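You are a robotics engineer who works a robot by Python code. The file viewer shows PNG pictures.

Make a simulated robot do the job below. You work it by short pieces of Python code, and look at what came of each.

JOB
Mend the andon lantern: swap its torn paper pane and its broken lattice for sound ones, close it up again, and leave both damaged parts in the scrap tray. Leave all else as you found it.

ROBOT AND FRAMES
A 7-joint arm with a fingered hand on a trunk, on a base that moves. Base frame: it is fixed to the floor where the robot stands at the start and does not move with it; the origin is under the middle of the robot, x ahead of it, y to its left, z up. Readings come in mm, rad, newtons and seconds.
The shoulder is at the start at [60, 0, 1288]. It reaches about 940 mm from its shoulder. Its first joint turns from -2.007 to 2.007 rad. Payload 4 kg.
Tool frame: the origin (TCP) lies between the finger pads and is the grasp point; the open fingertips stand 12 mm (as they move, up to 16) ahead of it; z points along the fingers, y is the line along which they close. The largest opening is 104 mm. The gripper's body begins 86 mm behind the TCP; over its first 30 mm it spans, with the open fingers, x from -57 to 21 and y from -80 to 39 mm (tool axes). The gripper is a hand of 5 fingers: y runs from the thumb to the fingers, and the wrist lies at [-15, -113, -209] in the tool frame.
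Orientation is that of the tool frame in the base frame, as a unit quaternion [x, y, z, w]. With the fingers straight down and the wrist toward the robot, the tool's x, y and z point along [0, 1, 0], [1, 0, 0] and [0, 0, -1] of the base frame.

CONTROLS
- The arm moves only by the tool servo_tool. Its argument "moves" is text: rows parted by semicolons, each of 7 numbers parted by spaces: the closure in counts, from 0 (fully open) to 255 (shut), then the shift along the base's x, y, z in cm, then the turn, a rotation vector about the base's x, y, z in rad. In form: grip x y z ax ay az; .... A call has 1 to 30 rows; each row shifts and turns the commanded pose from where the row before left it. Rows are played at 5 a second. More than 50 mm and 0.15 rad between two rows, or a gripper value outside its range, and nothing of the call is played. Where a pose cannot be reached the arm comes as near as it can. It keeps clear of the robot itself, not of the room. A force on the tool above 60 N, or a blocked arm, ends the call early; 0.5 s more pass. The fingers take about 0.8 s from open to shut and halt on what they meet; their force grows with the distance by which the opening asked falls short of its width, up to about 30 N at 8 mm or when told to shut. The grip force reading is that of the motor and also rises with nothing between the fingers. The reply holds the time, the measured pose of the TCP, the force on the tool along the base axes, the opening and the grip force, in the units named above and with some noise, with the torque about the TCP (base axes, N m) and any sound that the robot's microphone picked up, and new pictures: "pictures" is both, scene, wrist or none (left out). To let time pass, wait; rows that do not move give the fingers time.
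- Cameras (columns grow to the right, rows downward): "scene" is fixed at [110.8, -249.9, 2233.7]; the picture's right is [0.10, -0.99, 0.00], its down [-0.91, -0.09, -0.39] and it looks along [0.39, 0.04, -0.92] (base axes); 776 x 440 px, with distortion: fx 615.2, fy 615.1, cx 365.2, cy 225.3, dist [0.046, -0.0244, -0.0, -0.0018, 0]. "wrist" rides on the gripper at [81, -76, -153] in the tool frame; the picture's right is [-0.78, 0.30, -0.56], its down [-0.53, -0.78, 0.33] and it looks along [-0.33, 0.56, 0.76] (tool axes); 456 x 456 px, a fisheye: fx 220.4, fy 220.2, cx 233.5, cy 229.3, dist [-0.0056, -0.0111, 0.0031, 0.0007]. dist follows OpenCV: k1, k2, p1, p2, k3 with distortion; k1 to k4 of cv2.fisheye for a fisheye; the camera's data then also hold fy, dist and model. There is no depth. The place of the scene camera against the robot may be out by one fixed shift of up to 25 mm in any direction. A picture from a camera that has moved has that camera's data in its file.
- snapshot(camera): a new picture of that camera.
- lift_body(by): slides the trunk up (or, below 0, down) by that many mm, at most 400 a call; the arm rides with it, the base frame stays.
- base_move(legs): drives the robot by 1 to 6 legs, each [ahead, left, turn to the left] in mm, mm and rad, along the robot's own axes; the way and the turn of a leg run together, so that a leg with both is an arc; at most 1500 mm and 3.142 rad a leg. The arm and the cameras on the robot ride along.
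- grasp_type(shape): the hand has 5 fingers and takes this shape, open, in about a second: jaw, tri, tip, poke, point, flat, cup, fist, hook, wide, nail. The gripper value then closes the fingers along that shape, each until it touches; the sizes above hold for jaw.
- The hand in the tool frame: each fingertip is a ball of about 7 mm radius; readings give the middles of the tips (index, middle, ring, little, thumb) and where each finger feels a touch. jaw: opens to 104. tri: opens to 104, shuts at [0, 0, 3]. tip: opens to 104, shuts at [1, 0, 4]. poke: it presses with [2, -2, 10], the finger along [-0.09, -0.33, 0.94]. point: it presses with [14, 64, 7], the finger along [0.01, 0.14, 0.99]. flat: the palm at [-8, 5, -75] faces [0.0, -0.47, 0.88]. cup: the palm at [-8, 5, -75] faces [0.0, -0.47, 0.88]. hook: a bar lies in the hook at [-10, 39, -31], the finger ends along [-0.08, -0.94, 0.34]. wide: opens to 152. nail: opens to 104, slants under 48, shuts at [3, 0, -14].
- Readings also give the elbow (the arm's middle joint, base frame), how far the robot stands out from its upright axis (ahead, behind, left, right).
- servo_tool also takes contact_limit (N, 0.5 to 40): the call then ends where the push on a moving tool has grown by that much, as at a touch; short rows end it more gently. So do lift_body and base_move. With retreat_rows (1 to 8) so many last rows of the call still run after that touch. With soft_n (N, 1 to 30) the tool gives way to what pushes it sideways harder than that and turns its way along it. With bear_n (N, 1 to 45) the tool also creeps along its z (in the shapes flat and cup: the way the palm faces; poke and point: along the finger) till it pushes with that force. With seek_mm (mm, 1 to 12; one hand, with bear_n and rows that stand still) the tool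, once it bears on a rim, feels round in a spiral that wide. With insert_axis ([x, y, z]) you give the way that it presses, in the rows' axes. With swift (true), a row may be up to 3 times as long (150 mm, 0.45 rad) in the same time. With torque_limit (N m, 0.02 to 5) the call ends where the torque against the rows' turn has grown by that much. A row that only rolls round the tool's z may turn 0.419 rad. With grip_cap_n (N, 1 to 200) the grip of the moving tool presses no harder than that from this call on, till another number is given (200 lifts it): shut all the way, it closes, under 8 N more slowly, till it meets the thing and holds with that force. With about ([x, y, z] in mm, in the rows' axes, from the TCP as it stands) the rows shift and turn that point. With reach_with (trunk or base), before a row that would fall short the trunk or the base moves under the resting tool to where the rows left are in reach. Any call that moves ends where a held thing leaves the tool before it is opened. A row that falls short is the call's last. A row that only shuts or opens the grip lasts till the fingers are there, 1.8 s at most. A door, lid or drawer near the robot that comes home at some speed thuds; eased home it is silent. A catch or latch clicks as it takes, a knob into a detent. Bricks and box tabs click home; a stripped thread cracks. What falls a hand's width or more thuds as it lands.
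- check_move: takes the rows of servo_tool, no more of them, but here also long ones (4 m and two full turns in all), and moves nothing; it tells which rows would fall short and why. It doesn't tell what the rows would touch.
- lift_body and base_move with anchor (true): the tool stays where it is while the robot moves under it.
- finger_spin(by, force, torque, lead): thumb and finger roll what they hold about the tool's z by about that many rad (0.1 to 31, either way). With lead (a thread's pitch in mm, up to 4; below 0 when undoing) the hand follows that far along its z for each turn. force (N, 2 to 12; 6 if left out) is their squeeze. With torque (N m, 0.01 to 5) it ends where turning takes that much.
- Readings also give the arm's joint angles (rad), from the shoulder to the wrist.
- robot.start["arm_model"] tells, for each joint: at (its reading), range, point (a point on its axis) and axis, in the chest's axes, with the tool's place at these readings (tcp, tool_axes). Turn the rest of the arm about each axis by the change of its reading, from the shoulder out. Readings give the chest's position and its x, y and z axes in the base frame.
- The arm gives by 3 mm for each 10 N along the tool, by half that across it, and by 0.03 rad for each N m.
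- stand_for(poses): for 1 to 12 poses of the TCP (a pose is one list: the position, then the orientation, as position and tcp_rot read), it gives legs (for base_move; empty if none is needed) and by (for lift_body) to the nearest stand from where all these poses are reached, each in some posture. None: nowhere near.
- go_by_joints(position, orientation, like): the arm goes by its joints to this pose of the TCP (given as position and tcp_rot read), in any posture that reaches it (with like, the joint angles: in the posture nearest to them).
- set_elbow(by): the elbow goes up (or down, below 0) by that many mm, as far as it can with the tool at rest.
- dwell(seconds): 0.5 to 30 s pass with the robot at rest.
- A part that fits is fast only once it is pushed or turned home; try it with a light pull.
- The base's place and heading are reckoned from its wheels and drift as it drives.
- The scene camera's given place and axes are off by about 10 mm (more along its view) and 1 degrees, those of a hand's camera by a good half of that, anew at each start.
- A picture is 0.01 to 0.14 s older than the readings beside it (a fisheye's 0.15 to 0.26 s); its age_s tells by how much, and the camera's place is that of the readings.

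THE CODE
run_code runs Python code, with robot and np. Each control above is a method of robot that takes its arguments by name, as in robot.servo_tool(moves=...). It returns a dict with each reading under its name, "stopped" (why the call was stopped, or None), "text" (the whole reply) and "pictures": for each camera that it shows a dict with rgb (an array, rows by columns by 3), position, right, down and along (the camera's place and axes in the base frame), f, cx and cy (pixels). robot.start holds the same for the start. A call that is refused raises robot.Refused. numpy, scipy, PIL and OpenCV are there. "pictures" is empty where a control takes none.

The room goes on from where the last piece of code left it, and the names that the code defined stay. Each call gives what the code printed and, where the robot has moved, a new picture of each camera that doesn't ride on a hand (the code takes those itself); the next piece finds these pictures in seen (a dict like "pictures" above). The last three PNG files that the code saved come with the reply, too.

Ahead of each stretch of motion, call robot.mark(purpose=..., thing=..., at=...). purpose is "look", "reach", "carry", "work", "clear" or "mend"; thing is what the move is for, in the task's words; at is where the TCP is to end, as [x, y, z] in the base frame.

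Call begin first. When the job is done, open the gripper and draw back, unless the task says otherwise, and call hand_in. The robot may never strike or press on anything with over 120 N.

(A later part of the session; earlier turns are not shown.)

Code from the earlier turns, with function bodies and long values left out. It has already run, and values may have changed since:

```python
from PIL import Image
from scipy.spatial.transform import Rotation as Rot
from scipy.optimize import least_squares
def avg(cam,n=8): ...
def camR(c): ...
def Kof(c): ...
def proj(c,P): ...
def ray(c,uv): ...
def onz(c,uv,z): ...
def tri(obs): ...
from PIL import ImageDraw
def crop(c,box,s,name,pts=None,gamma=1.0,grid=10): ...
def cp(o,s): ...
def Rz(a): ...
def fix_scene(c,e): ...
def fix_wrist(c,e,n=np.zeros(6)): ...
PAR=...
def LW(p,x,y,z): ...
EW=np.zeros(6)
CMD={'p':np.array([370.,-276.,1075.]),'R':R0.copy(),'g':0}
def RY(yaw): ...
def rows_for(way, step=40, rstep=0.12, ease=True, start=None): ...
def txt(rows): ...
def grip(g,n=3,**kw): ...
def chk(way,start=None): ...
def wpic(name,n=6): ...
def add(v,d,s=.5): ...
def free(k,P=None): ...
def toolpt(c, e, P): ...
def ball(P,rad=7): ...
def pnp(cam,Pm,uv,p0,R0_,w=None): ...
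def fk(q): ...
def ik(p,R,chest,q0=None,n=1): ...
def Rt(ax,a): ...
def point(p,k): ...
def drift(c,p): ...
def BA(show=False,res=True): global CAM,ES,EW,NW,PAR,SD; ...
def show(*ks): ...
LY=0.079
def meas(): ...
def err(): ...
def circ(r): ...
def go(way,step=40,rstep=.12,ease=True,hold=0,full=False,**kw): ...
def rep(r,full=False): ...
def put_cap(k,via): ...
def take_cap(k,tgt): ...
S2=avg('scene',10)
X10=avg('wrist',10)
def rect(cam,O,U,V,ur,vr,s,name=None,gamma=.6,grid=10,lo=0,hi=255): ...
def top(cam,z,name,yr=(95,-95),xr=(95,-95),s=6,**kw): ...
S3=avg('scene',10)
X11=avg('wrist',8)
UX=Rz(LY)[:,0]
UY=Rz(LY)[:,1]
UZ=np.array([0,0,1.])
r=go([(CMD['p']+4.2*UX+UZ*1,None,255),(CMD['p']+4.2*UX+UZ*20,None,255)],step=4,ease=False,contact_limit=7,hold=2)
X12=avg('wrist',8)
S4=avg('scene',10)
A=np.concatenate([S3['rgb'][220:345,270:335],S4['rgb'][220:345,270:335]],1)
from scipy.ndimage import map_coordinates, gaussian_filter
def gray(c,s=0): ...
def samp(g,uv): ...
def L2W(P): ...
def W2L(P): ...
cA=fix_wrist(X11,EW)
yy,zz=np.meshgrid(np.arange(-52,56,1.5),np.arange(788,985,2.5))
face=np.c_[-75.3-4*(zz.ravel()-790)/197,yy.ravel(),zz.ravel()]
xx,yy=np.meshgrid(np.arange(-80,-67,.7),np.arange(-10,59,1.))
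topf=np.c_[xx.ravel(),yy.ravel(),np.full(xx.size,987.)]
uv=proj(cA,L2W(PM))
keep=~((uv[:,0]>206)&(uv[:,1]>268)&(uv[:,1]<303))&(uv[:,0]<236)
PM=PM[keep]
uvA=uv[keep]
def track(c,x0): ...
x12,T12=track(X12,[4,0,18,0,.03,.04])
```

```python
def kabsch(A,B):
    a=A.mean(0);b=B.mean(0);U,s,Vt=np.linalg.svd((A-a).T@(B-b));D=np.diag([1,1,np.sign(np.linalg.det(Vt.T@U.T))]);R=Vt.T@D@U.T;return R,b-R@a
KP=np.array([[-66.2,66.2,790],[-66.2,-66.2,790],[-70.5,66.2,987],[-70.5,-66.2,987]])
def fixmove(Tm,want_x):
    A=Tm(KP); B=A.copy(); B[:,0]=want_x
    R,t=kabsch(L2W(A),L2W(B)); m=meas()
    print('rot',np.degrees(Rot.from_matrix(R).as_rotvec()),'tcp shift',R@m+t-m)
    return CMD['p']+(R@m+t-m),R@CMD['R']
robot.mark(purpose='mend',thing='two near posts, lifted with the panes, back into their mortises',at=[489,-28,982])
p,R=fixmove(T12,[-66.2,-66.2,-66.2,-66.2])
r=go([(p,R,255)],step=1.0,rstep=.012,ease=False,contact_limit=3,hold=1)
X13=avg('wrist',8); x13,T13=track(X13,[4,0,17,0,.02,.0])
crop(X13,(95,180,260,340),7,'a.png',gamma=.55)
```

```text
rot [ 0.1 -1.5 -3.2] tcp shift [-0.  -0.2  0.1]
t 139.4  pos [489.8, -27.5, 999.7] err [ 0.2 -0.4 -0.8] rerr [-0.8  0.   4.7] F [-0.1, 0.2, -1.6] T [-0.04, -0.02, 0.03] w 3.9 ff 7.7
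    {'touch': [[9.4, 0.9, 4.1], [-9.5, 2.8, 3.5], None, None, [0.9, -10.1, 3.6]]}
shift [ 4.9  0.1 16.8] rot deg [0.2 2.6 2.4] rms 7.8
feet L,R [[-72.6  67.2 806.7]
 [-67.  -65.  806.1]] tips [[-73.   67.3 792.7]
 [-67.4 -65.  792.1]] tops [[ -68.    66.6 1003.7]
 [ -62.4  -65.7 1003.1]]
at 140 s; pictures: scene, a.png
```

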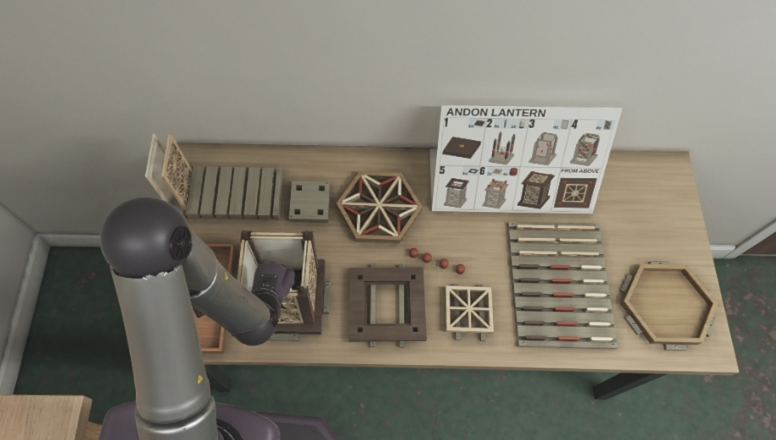

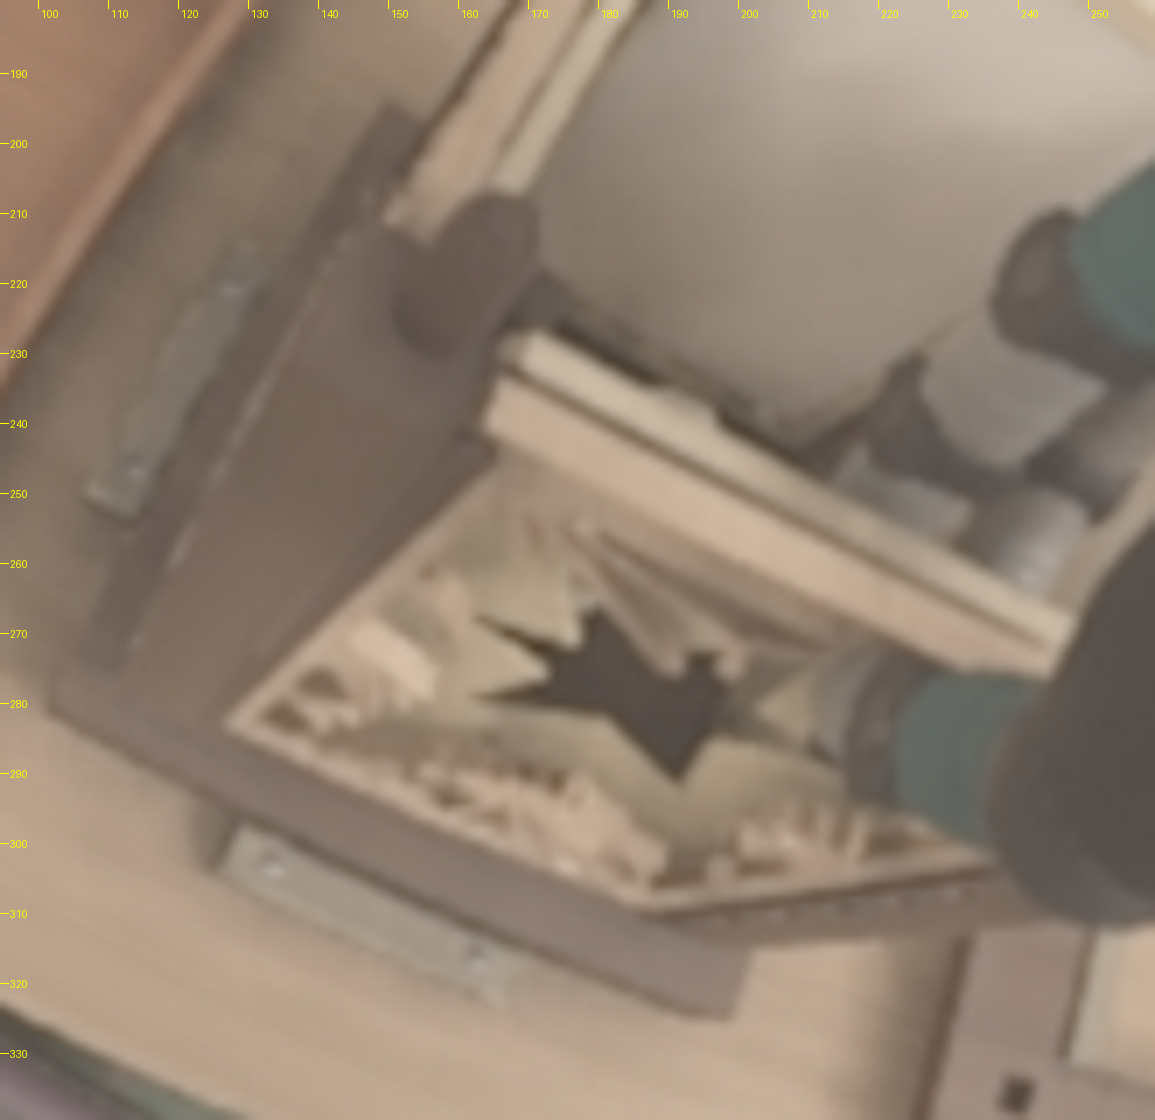

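```python
print(W2L(fix_wrist(X13,EW)['position']),W2L(fix_wrist(X12,EW)['position']))
ims=[]
for c in (X10,X11,X12,X13):
    top(fix_wrist(c,EW),987,'t.png',(90,50),(90,-90),7,hi=200); ims.append(np.array(Image.open('t.png')))
Image.fromarray(np.concatenate(ims,1)).save('a.png')
S5=avg('scene',12)
A=np.concatenate([S['rgb'][220:345,228:335] for S in (S2,S5)],1)
Image.fromarray(((A/255)**.6*255).astype(np.uint8)).resize((214*7,125*7),Image.BICUBIC).save('b.png')
crop(X13,(100,120,230,300),7,'c.png',gamma=.55)
```

```text
[[-142.4   77.7 1148.7]] [[-142.9   73.5 1149.9]]
at 140 s; pictures: a.png, b.png, c.png
```

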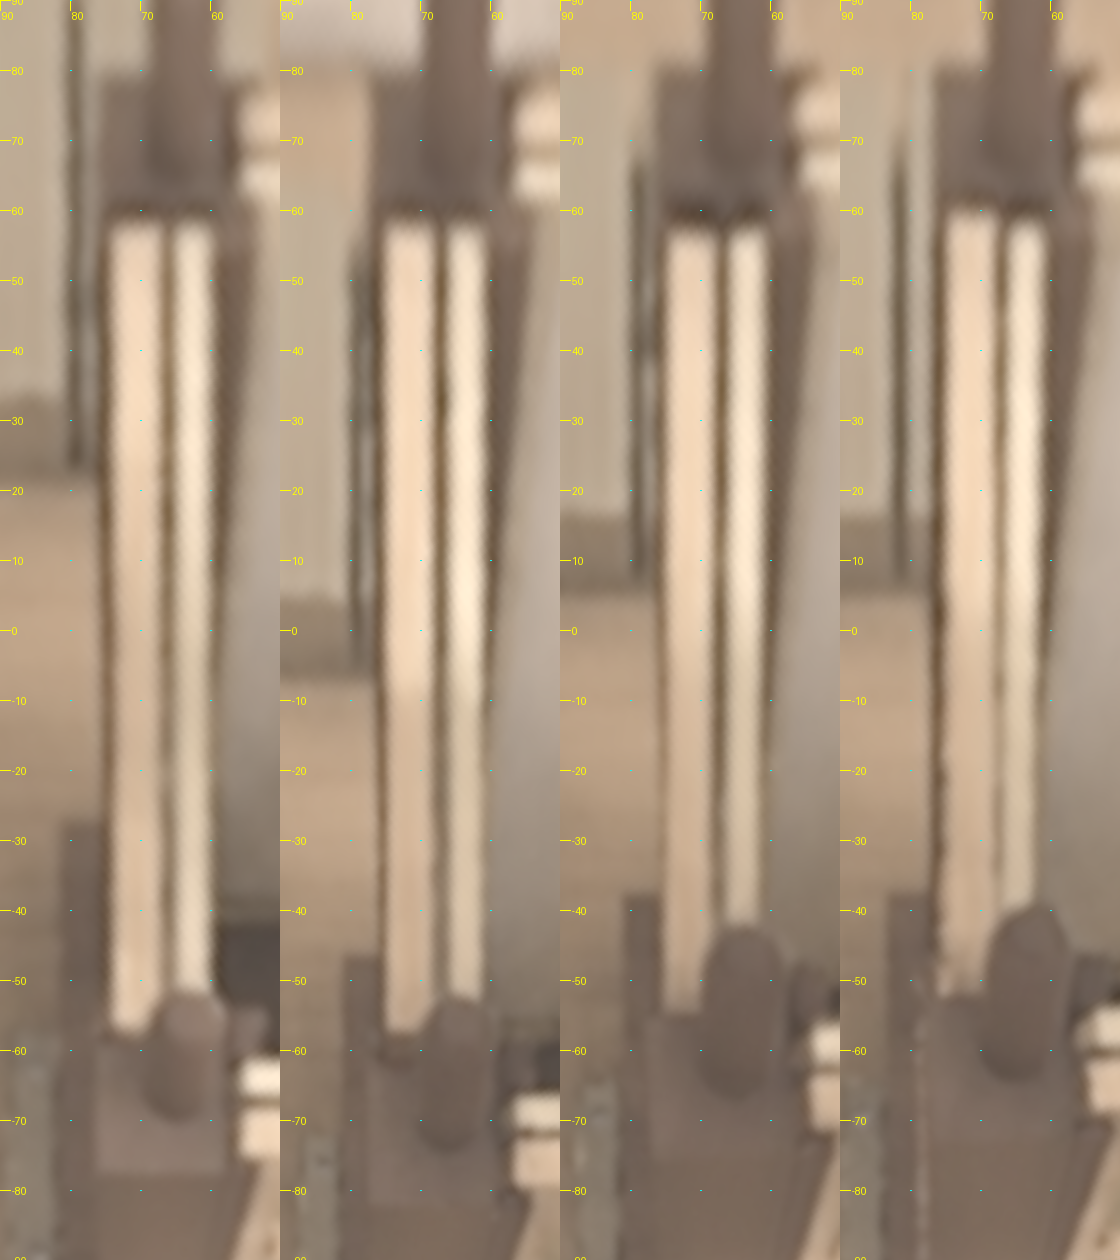

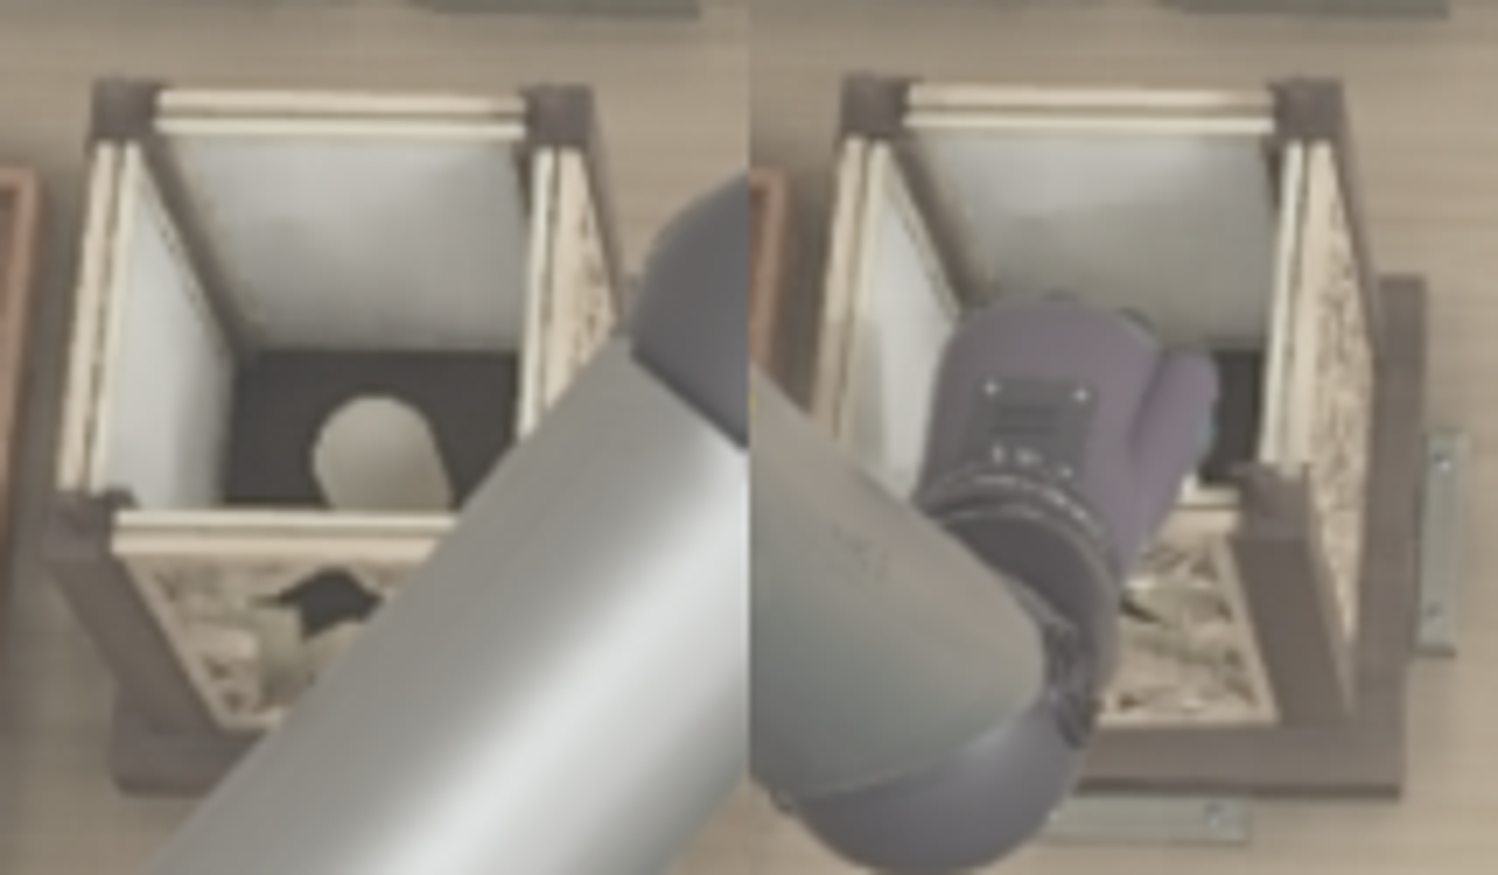

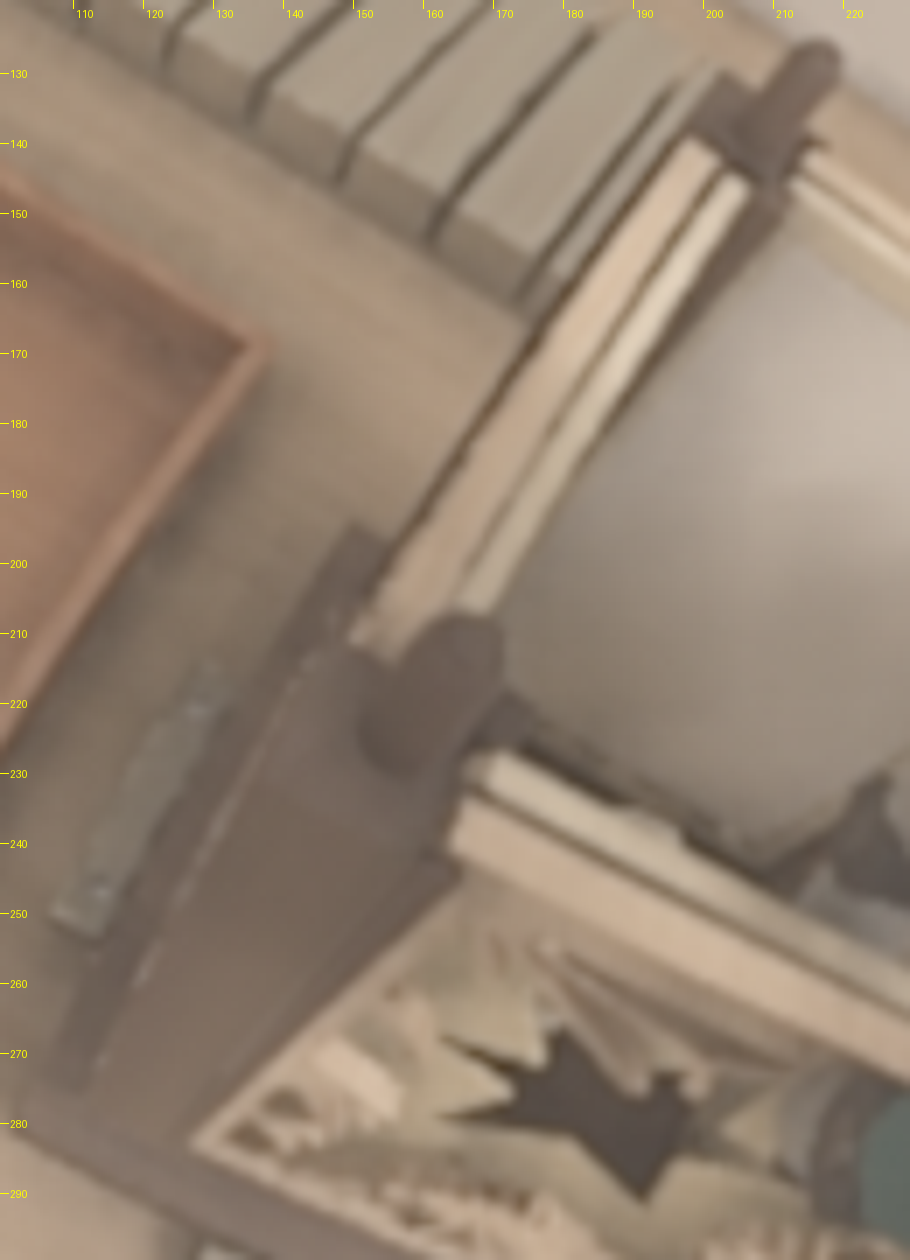

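```python
import matplotlib; matplotlib.use('Agg'); import matplotlib.pyplot as plt
X13=avg('wrist',30)
ims=[]
for c in (X11,X12,X13):
    top(fix_wrist(c,EW),987,'t.png',(90,50),(-20,-130),11,lo=30,hi=150,gamma=.8,grid=5); ims.append(np.array(Image.open('t.png')))
Image.fromarray(np.concatenate(ims,1)).save('a.png')
fig,ax=plt.subplots(4,1,figsize=(13,12))
for c,nm in ((X10,'X10'),(X11,'X11'),(X12,'X12'),(X13,'X13')):
    for a_,(x0,x1) in zip(ax,[(50,30),(10,-10),(-25,-38),(-82,-95)]):
        img,us,vs=top(fix_wrist(c,EW),987,None,(86,54),(x0,x1),8); a_.plot(us,img.mean((0,2)),label=nm); a_.set_title(str((x0,x1))); a_.grid(True); a_.set_xticks(range(54,87)); a_.set_xlim(86,54)
ax[0].legend(); plt.tight_layout(); plt.savefig('b.png',dpi=90); plt.close()
```

```text
Traceback (most recent call last):
  File "code44", line 2, in <module>
    import matplotlib; matplotlib.use('Agg'); import matplotlib.pyplot as plt
    ^^^^^^^^^^^^^^^^^
ModuleNotFoundError: No module named 'matplotlib'
at 140 s; pictures: none, as the robot has not moved
```

```python
def plot(panels,name,W=1300,H=300):
    im=Image.new('RGB',(W,H*len(panels)),'white'); d=ImageDraw.Draw(im); cols=['black','blue','green','red','orange','purple']
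    for i,(title,curves) in enumerate(panels):
        xs=curves[0][0]; x0,x1=xs[0],xs[-1]; lo=min(c[1].min() for c in curves); hi=max(c[1].max() for c in curves)
        X=lambda x:(x-x0)/(x1-x0)*(W-1); Y=lambda y:H*i+H-20-(y-lo)/(hi-lo)*(H-40)
        st=1 if abs(x1-x0)<60 else 5
        for g in range(int(np.ceil(min(x0,x1)/st))*st,int(max(x0,x1))+1,st):
            d.line([X(g),H*i,X(g),H*i+H-15],fill=(220,220,220)); d.text((X(g)-5,H*i+H-14),str(g),fill='black')
        for j,c in enumerate(curves): d.line([(X(a),Y(b)) for a,b in zip(c[0],c[1])],fill=cols[j%6],width=2)
        d.text((5,H*i+3),title,fill='black')
    im.save(name)
X13=avg('wrist',30)
ims=[]
for c in (X11,X12,X13):
    top(fix_wrist(c,EW),987,'t.png',(90,50),(-20,-130),11,lo=30,hi=150,gamma=.8,grid=5); ims.append(np.array(Image.open('t.png')))
Image.fromarray(np.concatenate(ims,1)).save('a.png')
pan=[]
for (x0,x1) in [(50,30),(10,-10),(-25,-38),(-82,-95)]:
    cur=[]
    for c in (X10,X11,X12,X13):
        img,us,vs=top(fix_wrist(c,EW),987,None,(86,54),(x0,x1),8); cur.append((us,img.mean((0,2))))
    pan.append((str((x0,x1))+' black X10 blue X11 green X12 red X13',cur))
plot(pan,'b.png')
```

```text
at 140 s; pictures: t.png, a.png, b.png
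```

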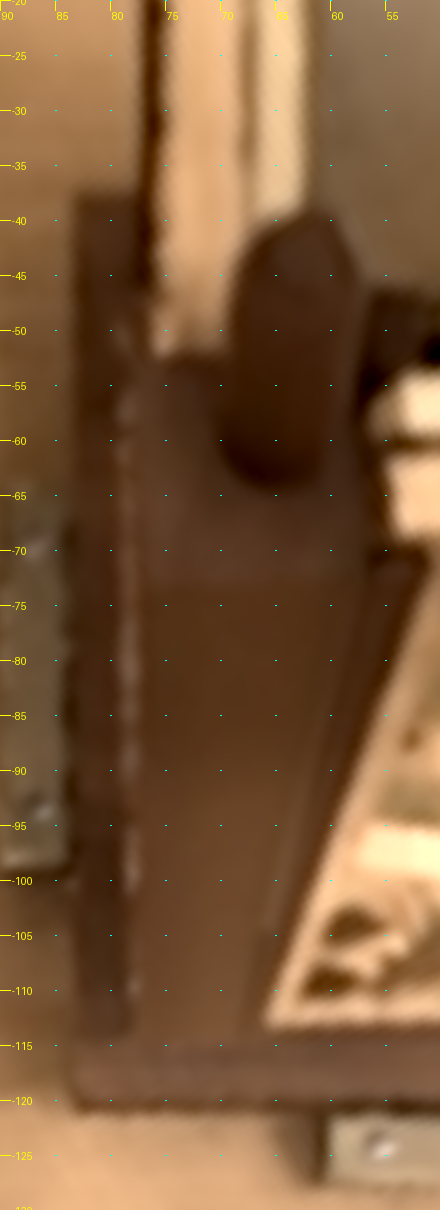

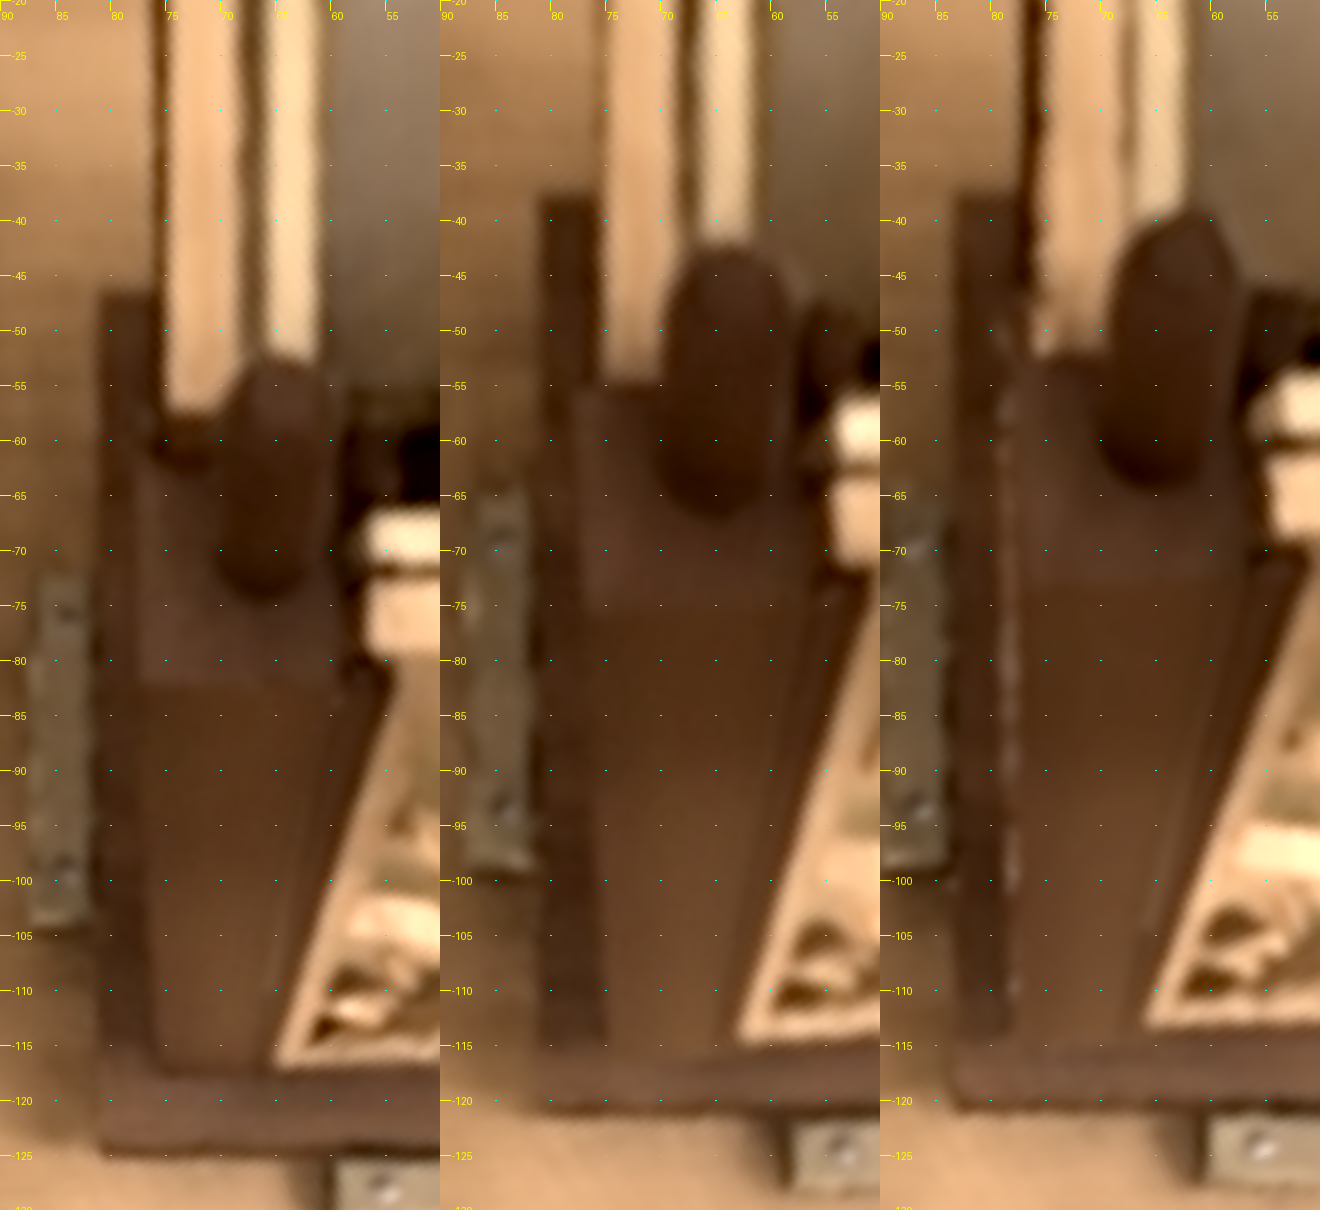

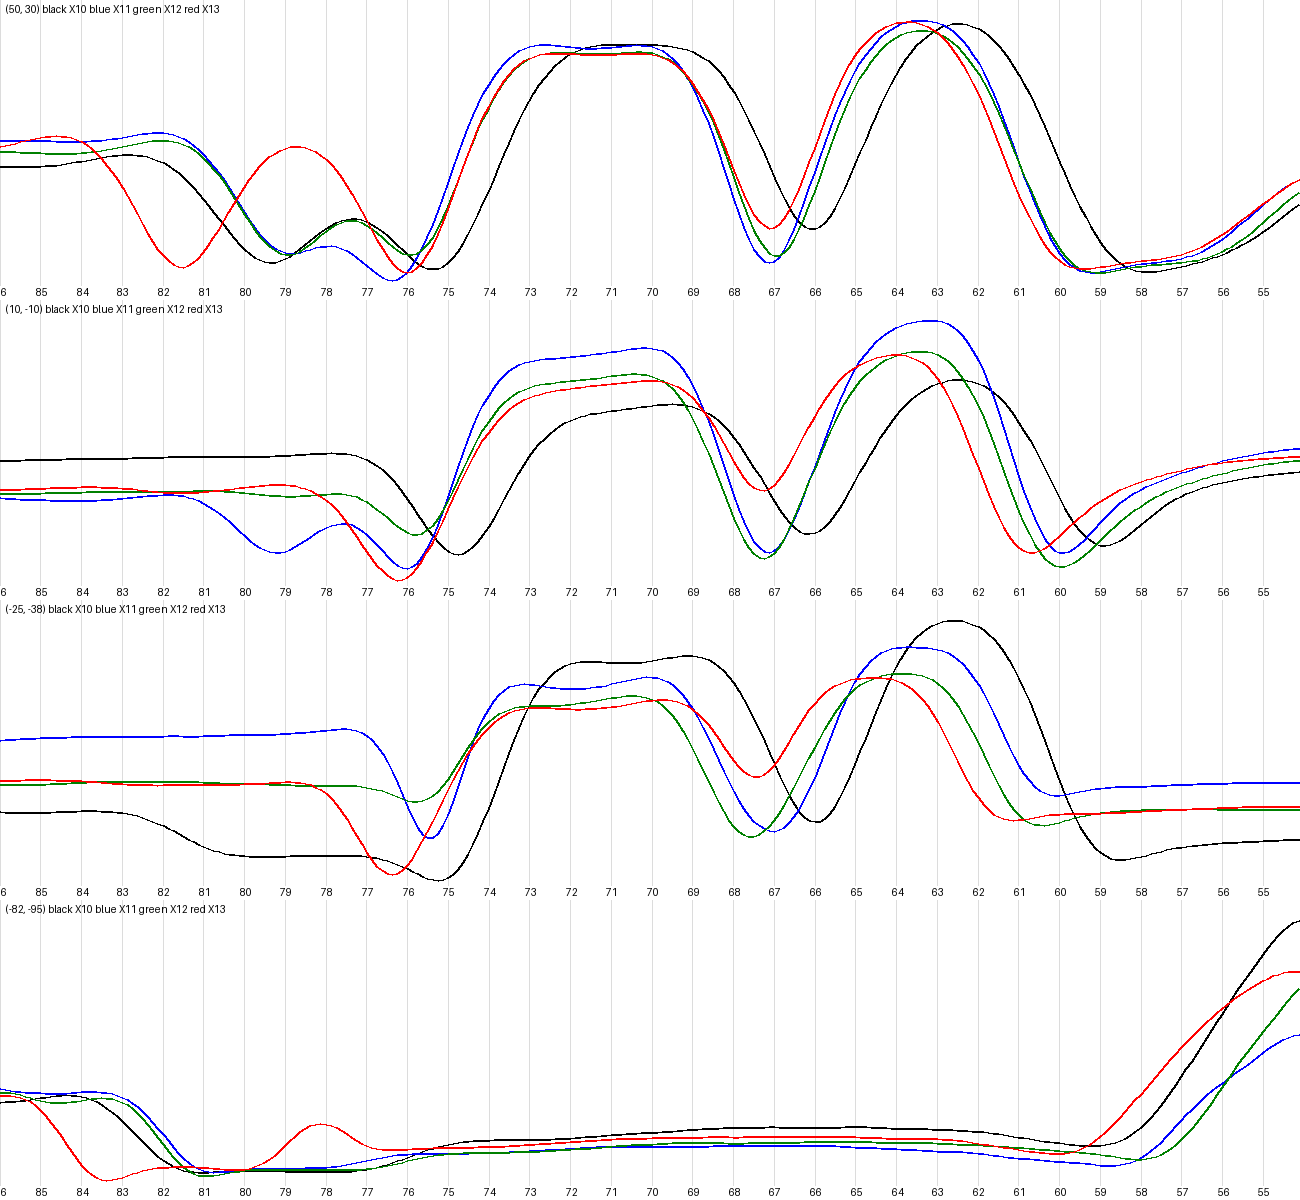

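```python
def status(x0):
    c=avg('wrist',14); x,Tm=track(c,x0)
    top(fix_wrist(c,EW),987,'a.png',(90,35),(90,-130),5.6,lo=20,hi=200,gamma=.65,grid=10)
    pan=[]
    for (x0_,x1_) in [(50,30),(-25,-38)]:
        pan.append((str((x0_,x1_)),[(lambda o:(o[1],o[0].mean((0,2))))(top(fix_wrist(cc,EW),987,None,(86,54),(x0_,x1_),8)) for cc in (X11,X13,c)]))
    for yr in [(73,70),(65,62.5)]:
        pan.append(('far end y'+str(yr),[(lambda o:(o[2],o[0].mean((1,2))))(top(fix_wrist(cc,EW),987,None,yr,(70,48),8)) for cc in (X11,X13,c)]))
    plot(pan,'b.png',H=220)
    return c,x,Tm
r=go([(CMD['p']-2.6*UX-1.0*UY,None,255)],step=1.0,ease=False,contact_limit=3,hold=1)
X14,x14,T14=status(x13)
```

```text
t 140.6  pos [487.1, -28.9, 1000.1] err [ 0.1 -0.6 -0.4] rerr [-0.7 -2.8  1.8] F [0.1, 0.9, -2.2] T [-0.03, -0.02, -0.02] w 3.9 ff 7.7
    {'touch': [[8.5, 1.9, 4.2], [-9.1, 3.3, 3.7], None, None, [0.9, -9.1, 4.5]]}
shift [ 3.6 -0.2 15.5] rot deg [0.1 2.3 2.2] rms 8.2
feet L,R [[-72.8  66.7 805.3]
 [-67.8 -65.6 804.9]] tips [[-73.1  66.7 791.3]
 [-68.1 -65.6 790.9]] tops [[ -69.1   66.3 1002.3]
 [ -64.1  -66.  1001.9]]
at 141 s; pictures: scene, a.png, b.png
```

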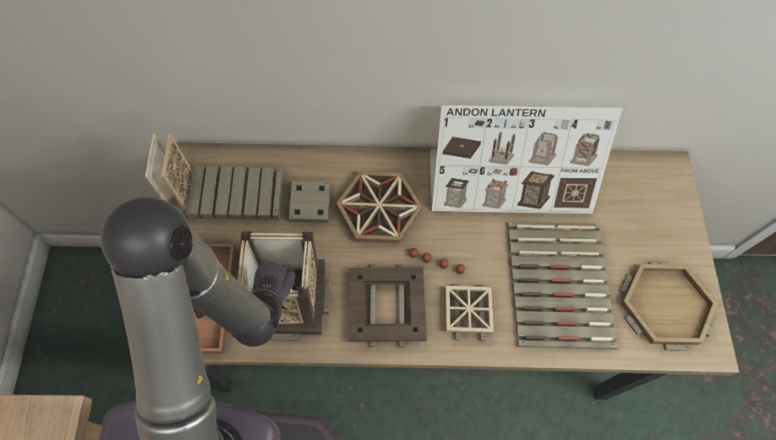

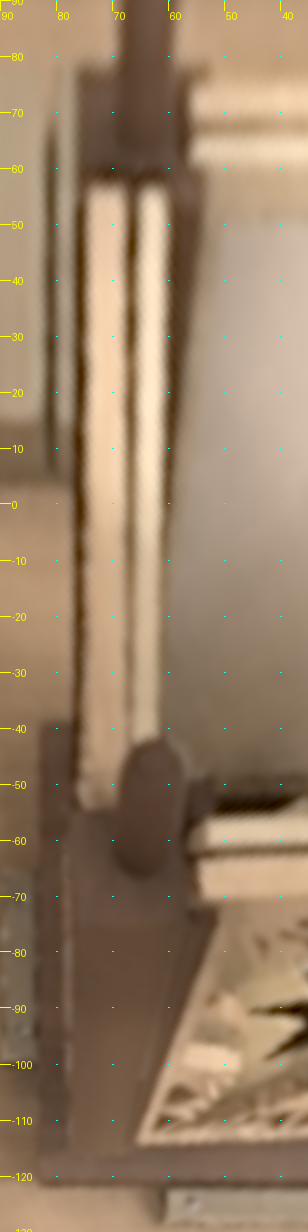

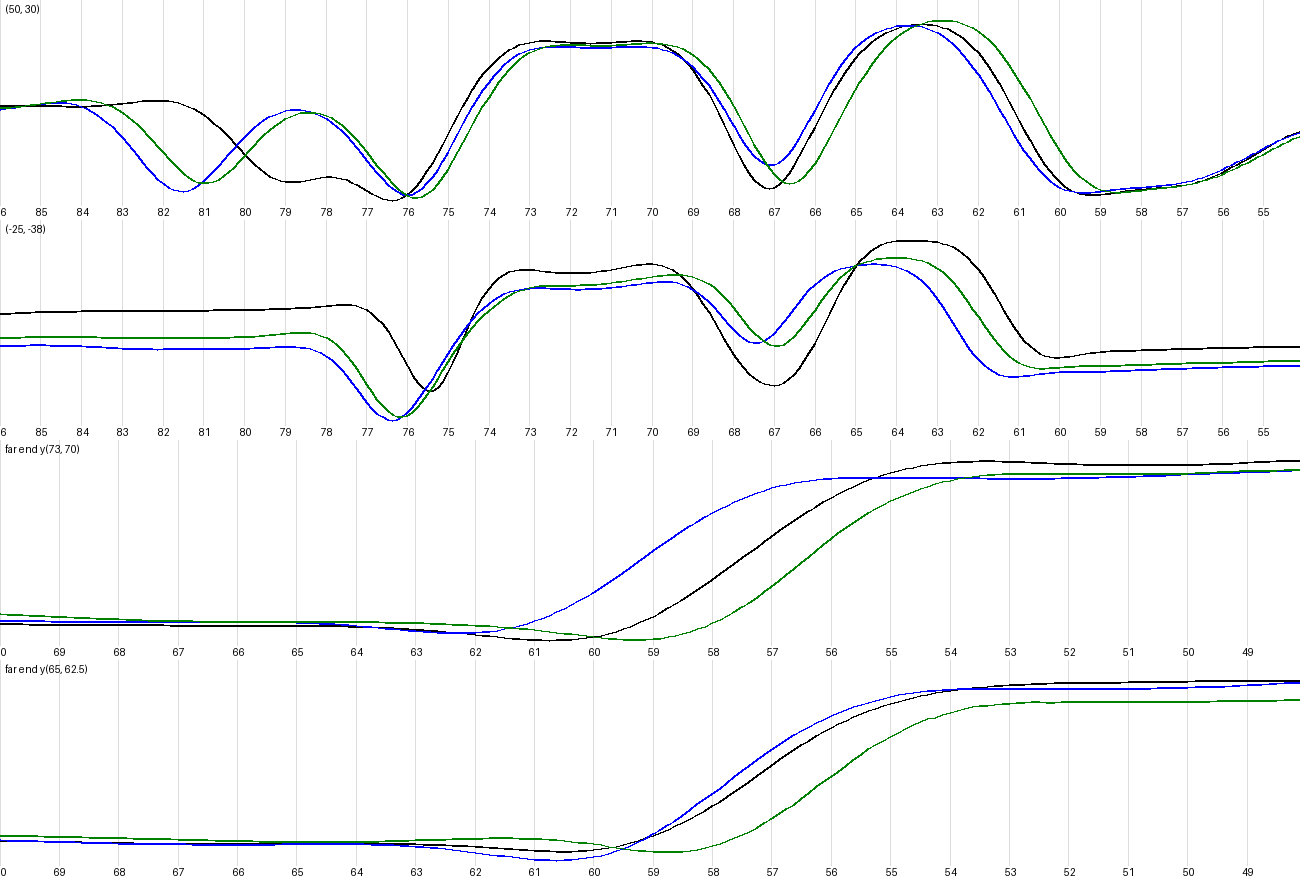

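```python
def turn(pitch=0,yaw=0,roll=0): return Rot.from_rotvec(np.radians(pitch)*UY+np.radians(yaw)*UZ+np.radians(roll)*UX).as_matrix()
r=go([(CMD['p']+UZ*1.0,turn(-3,-4)@CMD['R'],255)],step=1.0,rstep=.02,ease=False,contact_limit=3,hold=1)
X15,x15,T15=status(x14)
crop(X15,(85,180,250,340),7,'c.png',gamma=.55)
```

```text
t 142.2  pos [486.4, -28.6, 1000.2] err [-0.6 -0.3 -1.3] rerr [-6.3 -1.3  2.2] F [0.0, 0.7, -1.9] T [-0.05, 0.02, 0.07] w 4.2 ff 7.6
    {'touch': [[9.4, 1.2, 4.4], [-8.4, 2.9, 4.2], None, None, [1.2, -10.6, 3.6]]}
shift [ 2.5  0.3 15.2] rot deg [0.4 1.7 1.2] rms 12.8
feet L,R [[-70.6  68.1 805.5]
 [-67.8 -64.2 804.4]] tips [[-70.8  68.2 791.5]
 [-68.  -64.1 790.4]] tops [[ -69.1   66.7 1002.5]
 [ -66.3  -65.7 1001.5]]
at 144 s; pictures: scene, a.png, b.png, c.png
```

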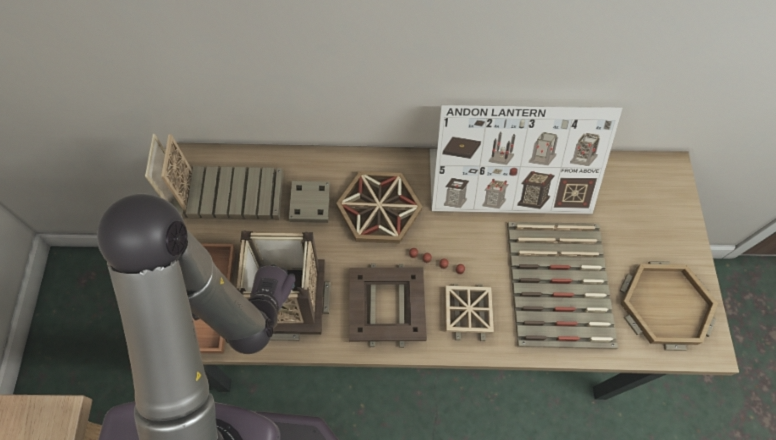

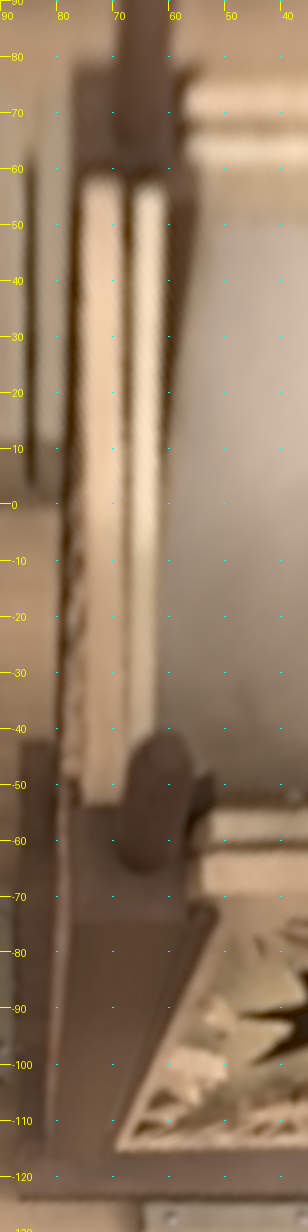

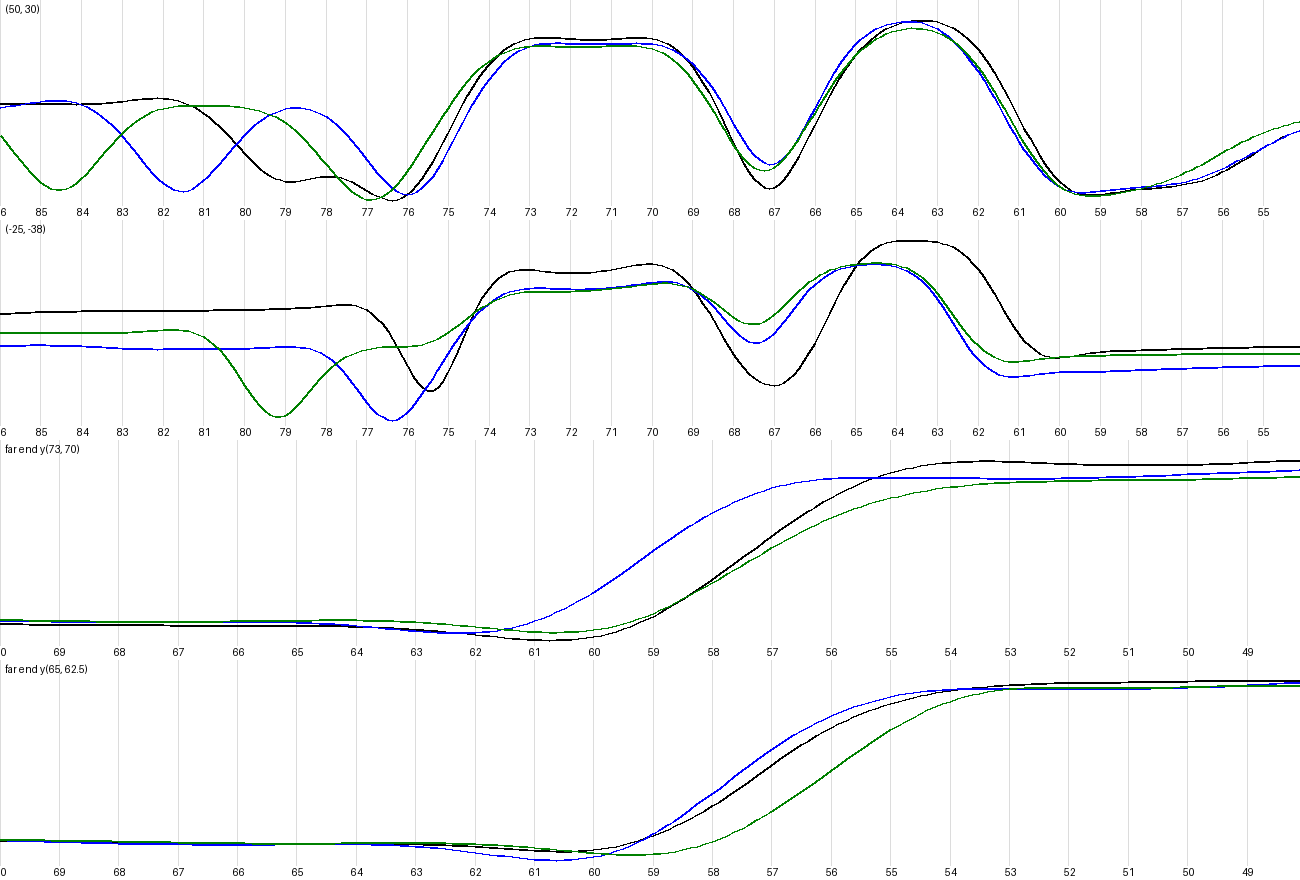

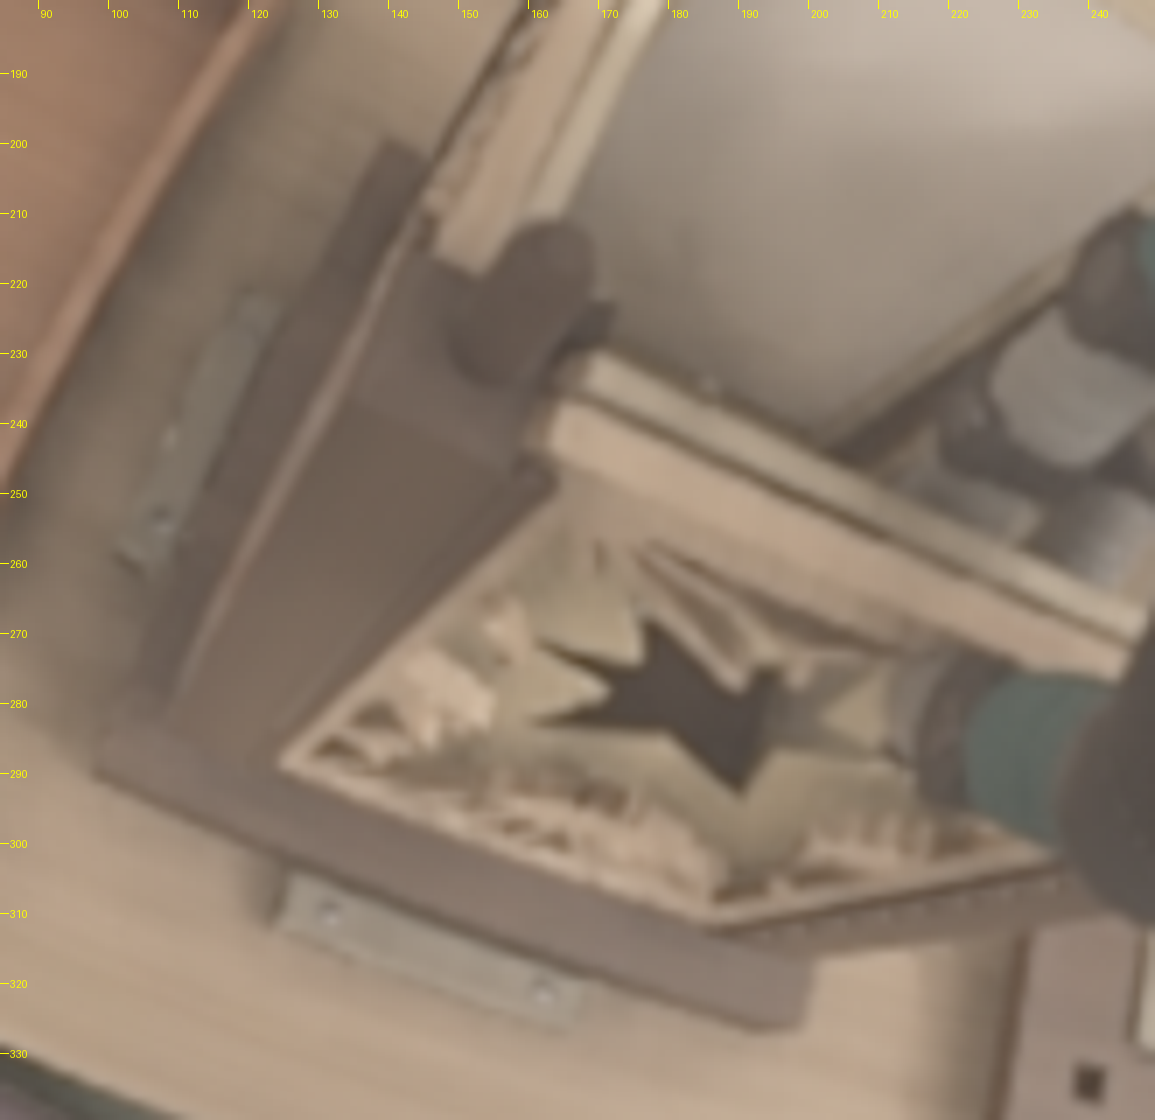

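```python
def grid3(xs,ys,zs):
    return np.array(np.meshgrid(xs,ys,zs,indexing='ij')).reshape(3,-1).T.astype(float)
ST=np.r_[grid3(np.arange(-116,-96,1.2),np.arange(-44,48,1.5),[772]),grid3(np.arange(-46,42,1.5),np.arange(96,112,1.2),[772]),
         grid3(np.arange(-100,-90,1.2),np.arange(-100,102,2.),[763]),grid3(np.arange(-20,100,3.),np.arange(92,100,1.2),[790]),
         grid3(np.arange(-60,150,3.),np.arange(130,150,1.5),[783]),grid3(np.arange(205,225,2.),np.arange(100,240,2.5),[783])]
def lock(c,ref=None,refcam=None):
    ref=ref or X11; ca=refcam or fix_wrist(ref,EW); P=L2W(ST); ua=proj(ca,P); x=np.zeros(3)
    for s in (2,1):
        ga=gray(ref,s)-gray(ref,5*s); gb=gray(c,s)-gray(c,5*s); va=samp(ga,ua)
        def f(x):
            v=samp(gb,proj(fix_wrist(c,EW,np.r_[0,0,0,x]),P)); return v*(v@va)/(v@v)-va
        so=least_squares(f,x,x_scale=.002,loss='soft_l1',f_scale=3,diff_step=None); x=so.x
    print('lock mrad',x*1000,'rms',np.sqrt(np.mean(so.fun**2)).round(2),np.std(va).round(2))
    return fix_wrist(c,EW,np.r_[0,0,0,x])
def track(c,x0):
    cB=lock(c); piv=np.array([-79.3,0,978]); x=np.array(x0,float)
    for s in (2.0,1.0):
        ga=samp(gray(X11,s)-gray(X11,6*s),uvA); gb=gray(c,s)-gray(c,6*s)
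        def f(x):
            P=(PM-piv)@Rot.from_rotvec(x[3:6]).as_matrix().T+piv+x[:3]
            v=samp(gb,proj(cB,L2W(P))); A=np.c_[v,np.ones(len(v))]
            return A@np.linalg.lstsq(A,ga,rcond=None)[0]-ga
        so=least_squares(f,x,x_scale=[1,1,1,.005,.005,.005],loss='soft_l1',f_scale=5); x=so.x
    Tm=lambda P:(np.atleast_2d(P)-piv)@Rot.from_rotvec(x[3:6]).as_matrix().T+piv+x[:3]
    N=np.array([[-66.2,66.2,790],[-66.2,-66.2,790],[-66.2,66.2,987],[-66.2,-66.2,987]]); D=Tm(KP)-N
    print('rot',np.degrees(x[3:]),'rms',np.sqrt(np.mean(so.fun**2)).round(1),'footL',D[0],'footR',D[1],'topL',D[2],'topR',D[3])
    c['locked']=cB
    return x,Tm
for c,x0 in ((X10,[4.3,0,0,0,.02,0]),(X12,x12),(X13,x13),(X14,x14),(X15,x15)): track(c,x0)
X16=avg('wrist',14); x16,T16=track(X16,x15)
ims=[]
for c,z in ((X11,790),(X16,805)):
    top(c.get('locked',fix_wrist(c,EW)),z,'t.png',(110,-110),(-50,-125),6,hi=200); ims.append(np.array(Image.open('t.png')))
Image.fromarray(np.concatenate(ims,0)).save('a.png')
```

```text
lock mrad [ 3.5  1.9 -0.9] rms 2.51 8.05
rot [ 0.2  0.9 -0.2] rms 8.3 footL [ 0.9  0.1 -0.1] footR [ 0.4  0.1 -0.6] topL [-0.3 -0.6 -0.1] topR [-0.7 -0.6 -0.5]
lock mrad [ 1.6 -1.1  0.1] rms 2.24 8.05
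rot [0.  2.6 3.3] rms 5.8 footL [-8.2 -0.  16.4] footR [-0.7  0.2 16.2] topL [-3.6 -0.1 16.4] topR [ 3.9  0.1 16.2]
lock mrad [ 2.7 -0.2 -2.1] rms 2.0 8.05
rot [0.4 2.5 2.5] rms 5.5 footL [-6.5  2.1 17.5] footR [-0.8  2.2 16.4] topL [-2.2  0.7 17.5] topR [ 3.4  0.8 16.4]
lock mrad [1.9 0.1 0.8] rms 2.17 8.05
rot [0.2 2.2 2.4] rms 5.6 footL [-6.7  1.5 16.2] footR [-1.3  1.6 15.5] topL [-3.4  0.6 16.2] topR [ 2.1  0.7 15.5]
lock mrad [ 0.3 -2.   1.7] rms 1.95 8.05
rot [0.5 1.4 1.6] rms 7.4 footL [-4.4  2.9 18.3] footR [-0.8  3.  17.1] topL [-3.7  1.2 18.3] topR [-0.1  1.2 17.1]
lock mrad [ 0.2 -2.   1.8] rms 1.96 8.05
rot [0.5 1.4 1.6] rms 7.5 footL [-4.4  2.9 18.3] footR [-0.7  3.  17.1] topL [-3.7  1.2 18.3] topR [-0.   1.2 17.1]
at 144 s; pictures: t.png, a.png
```

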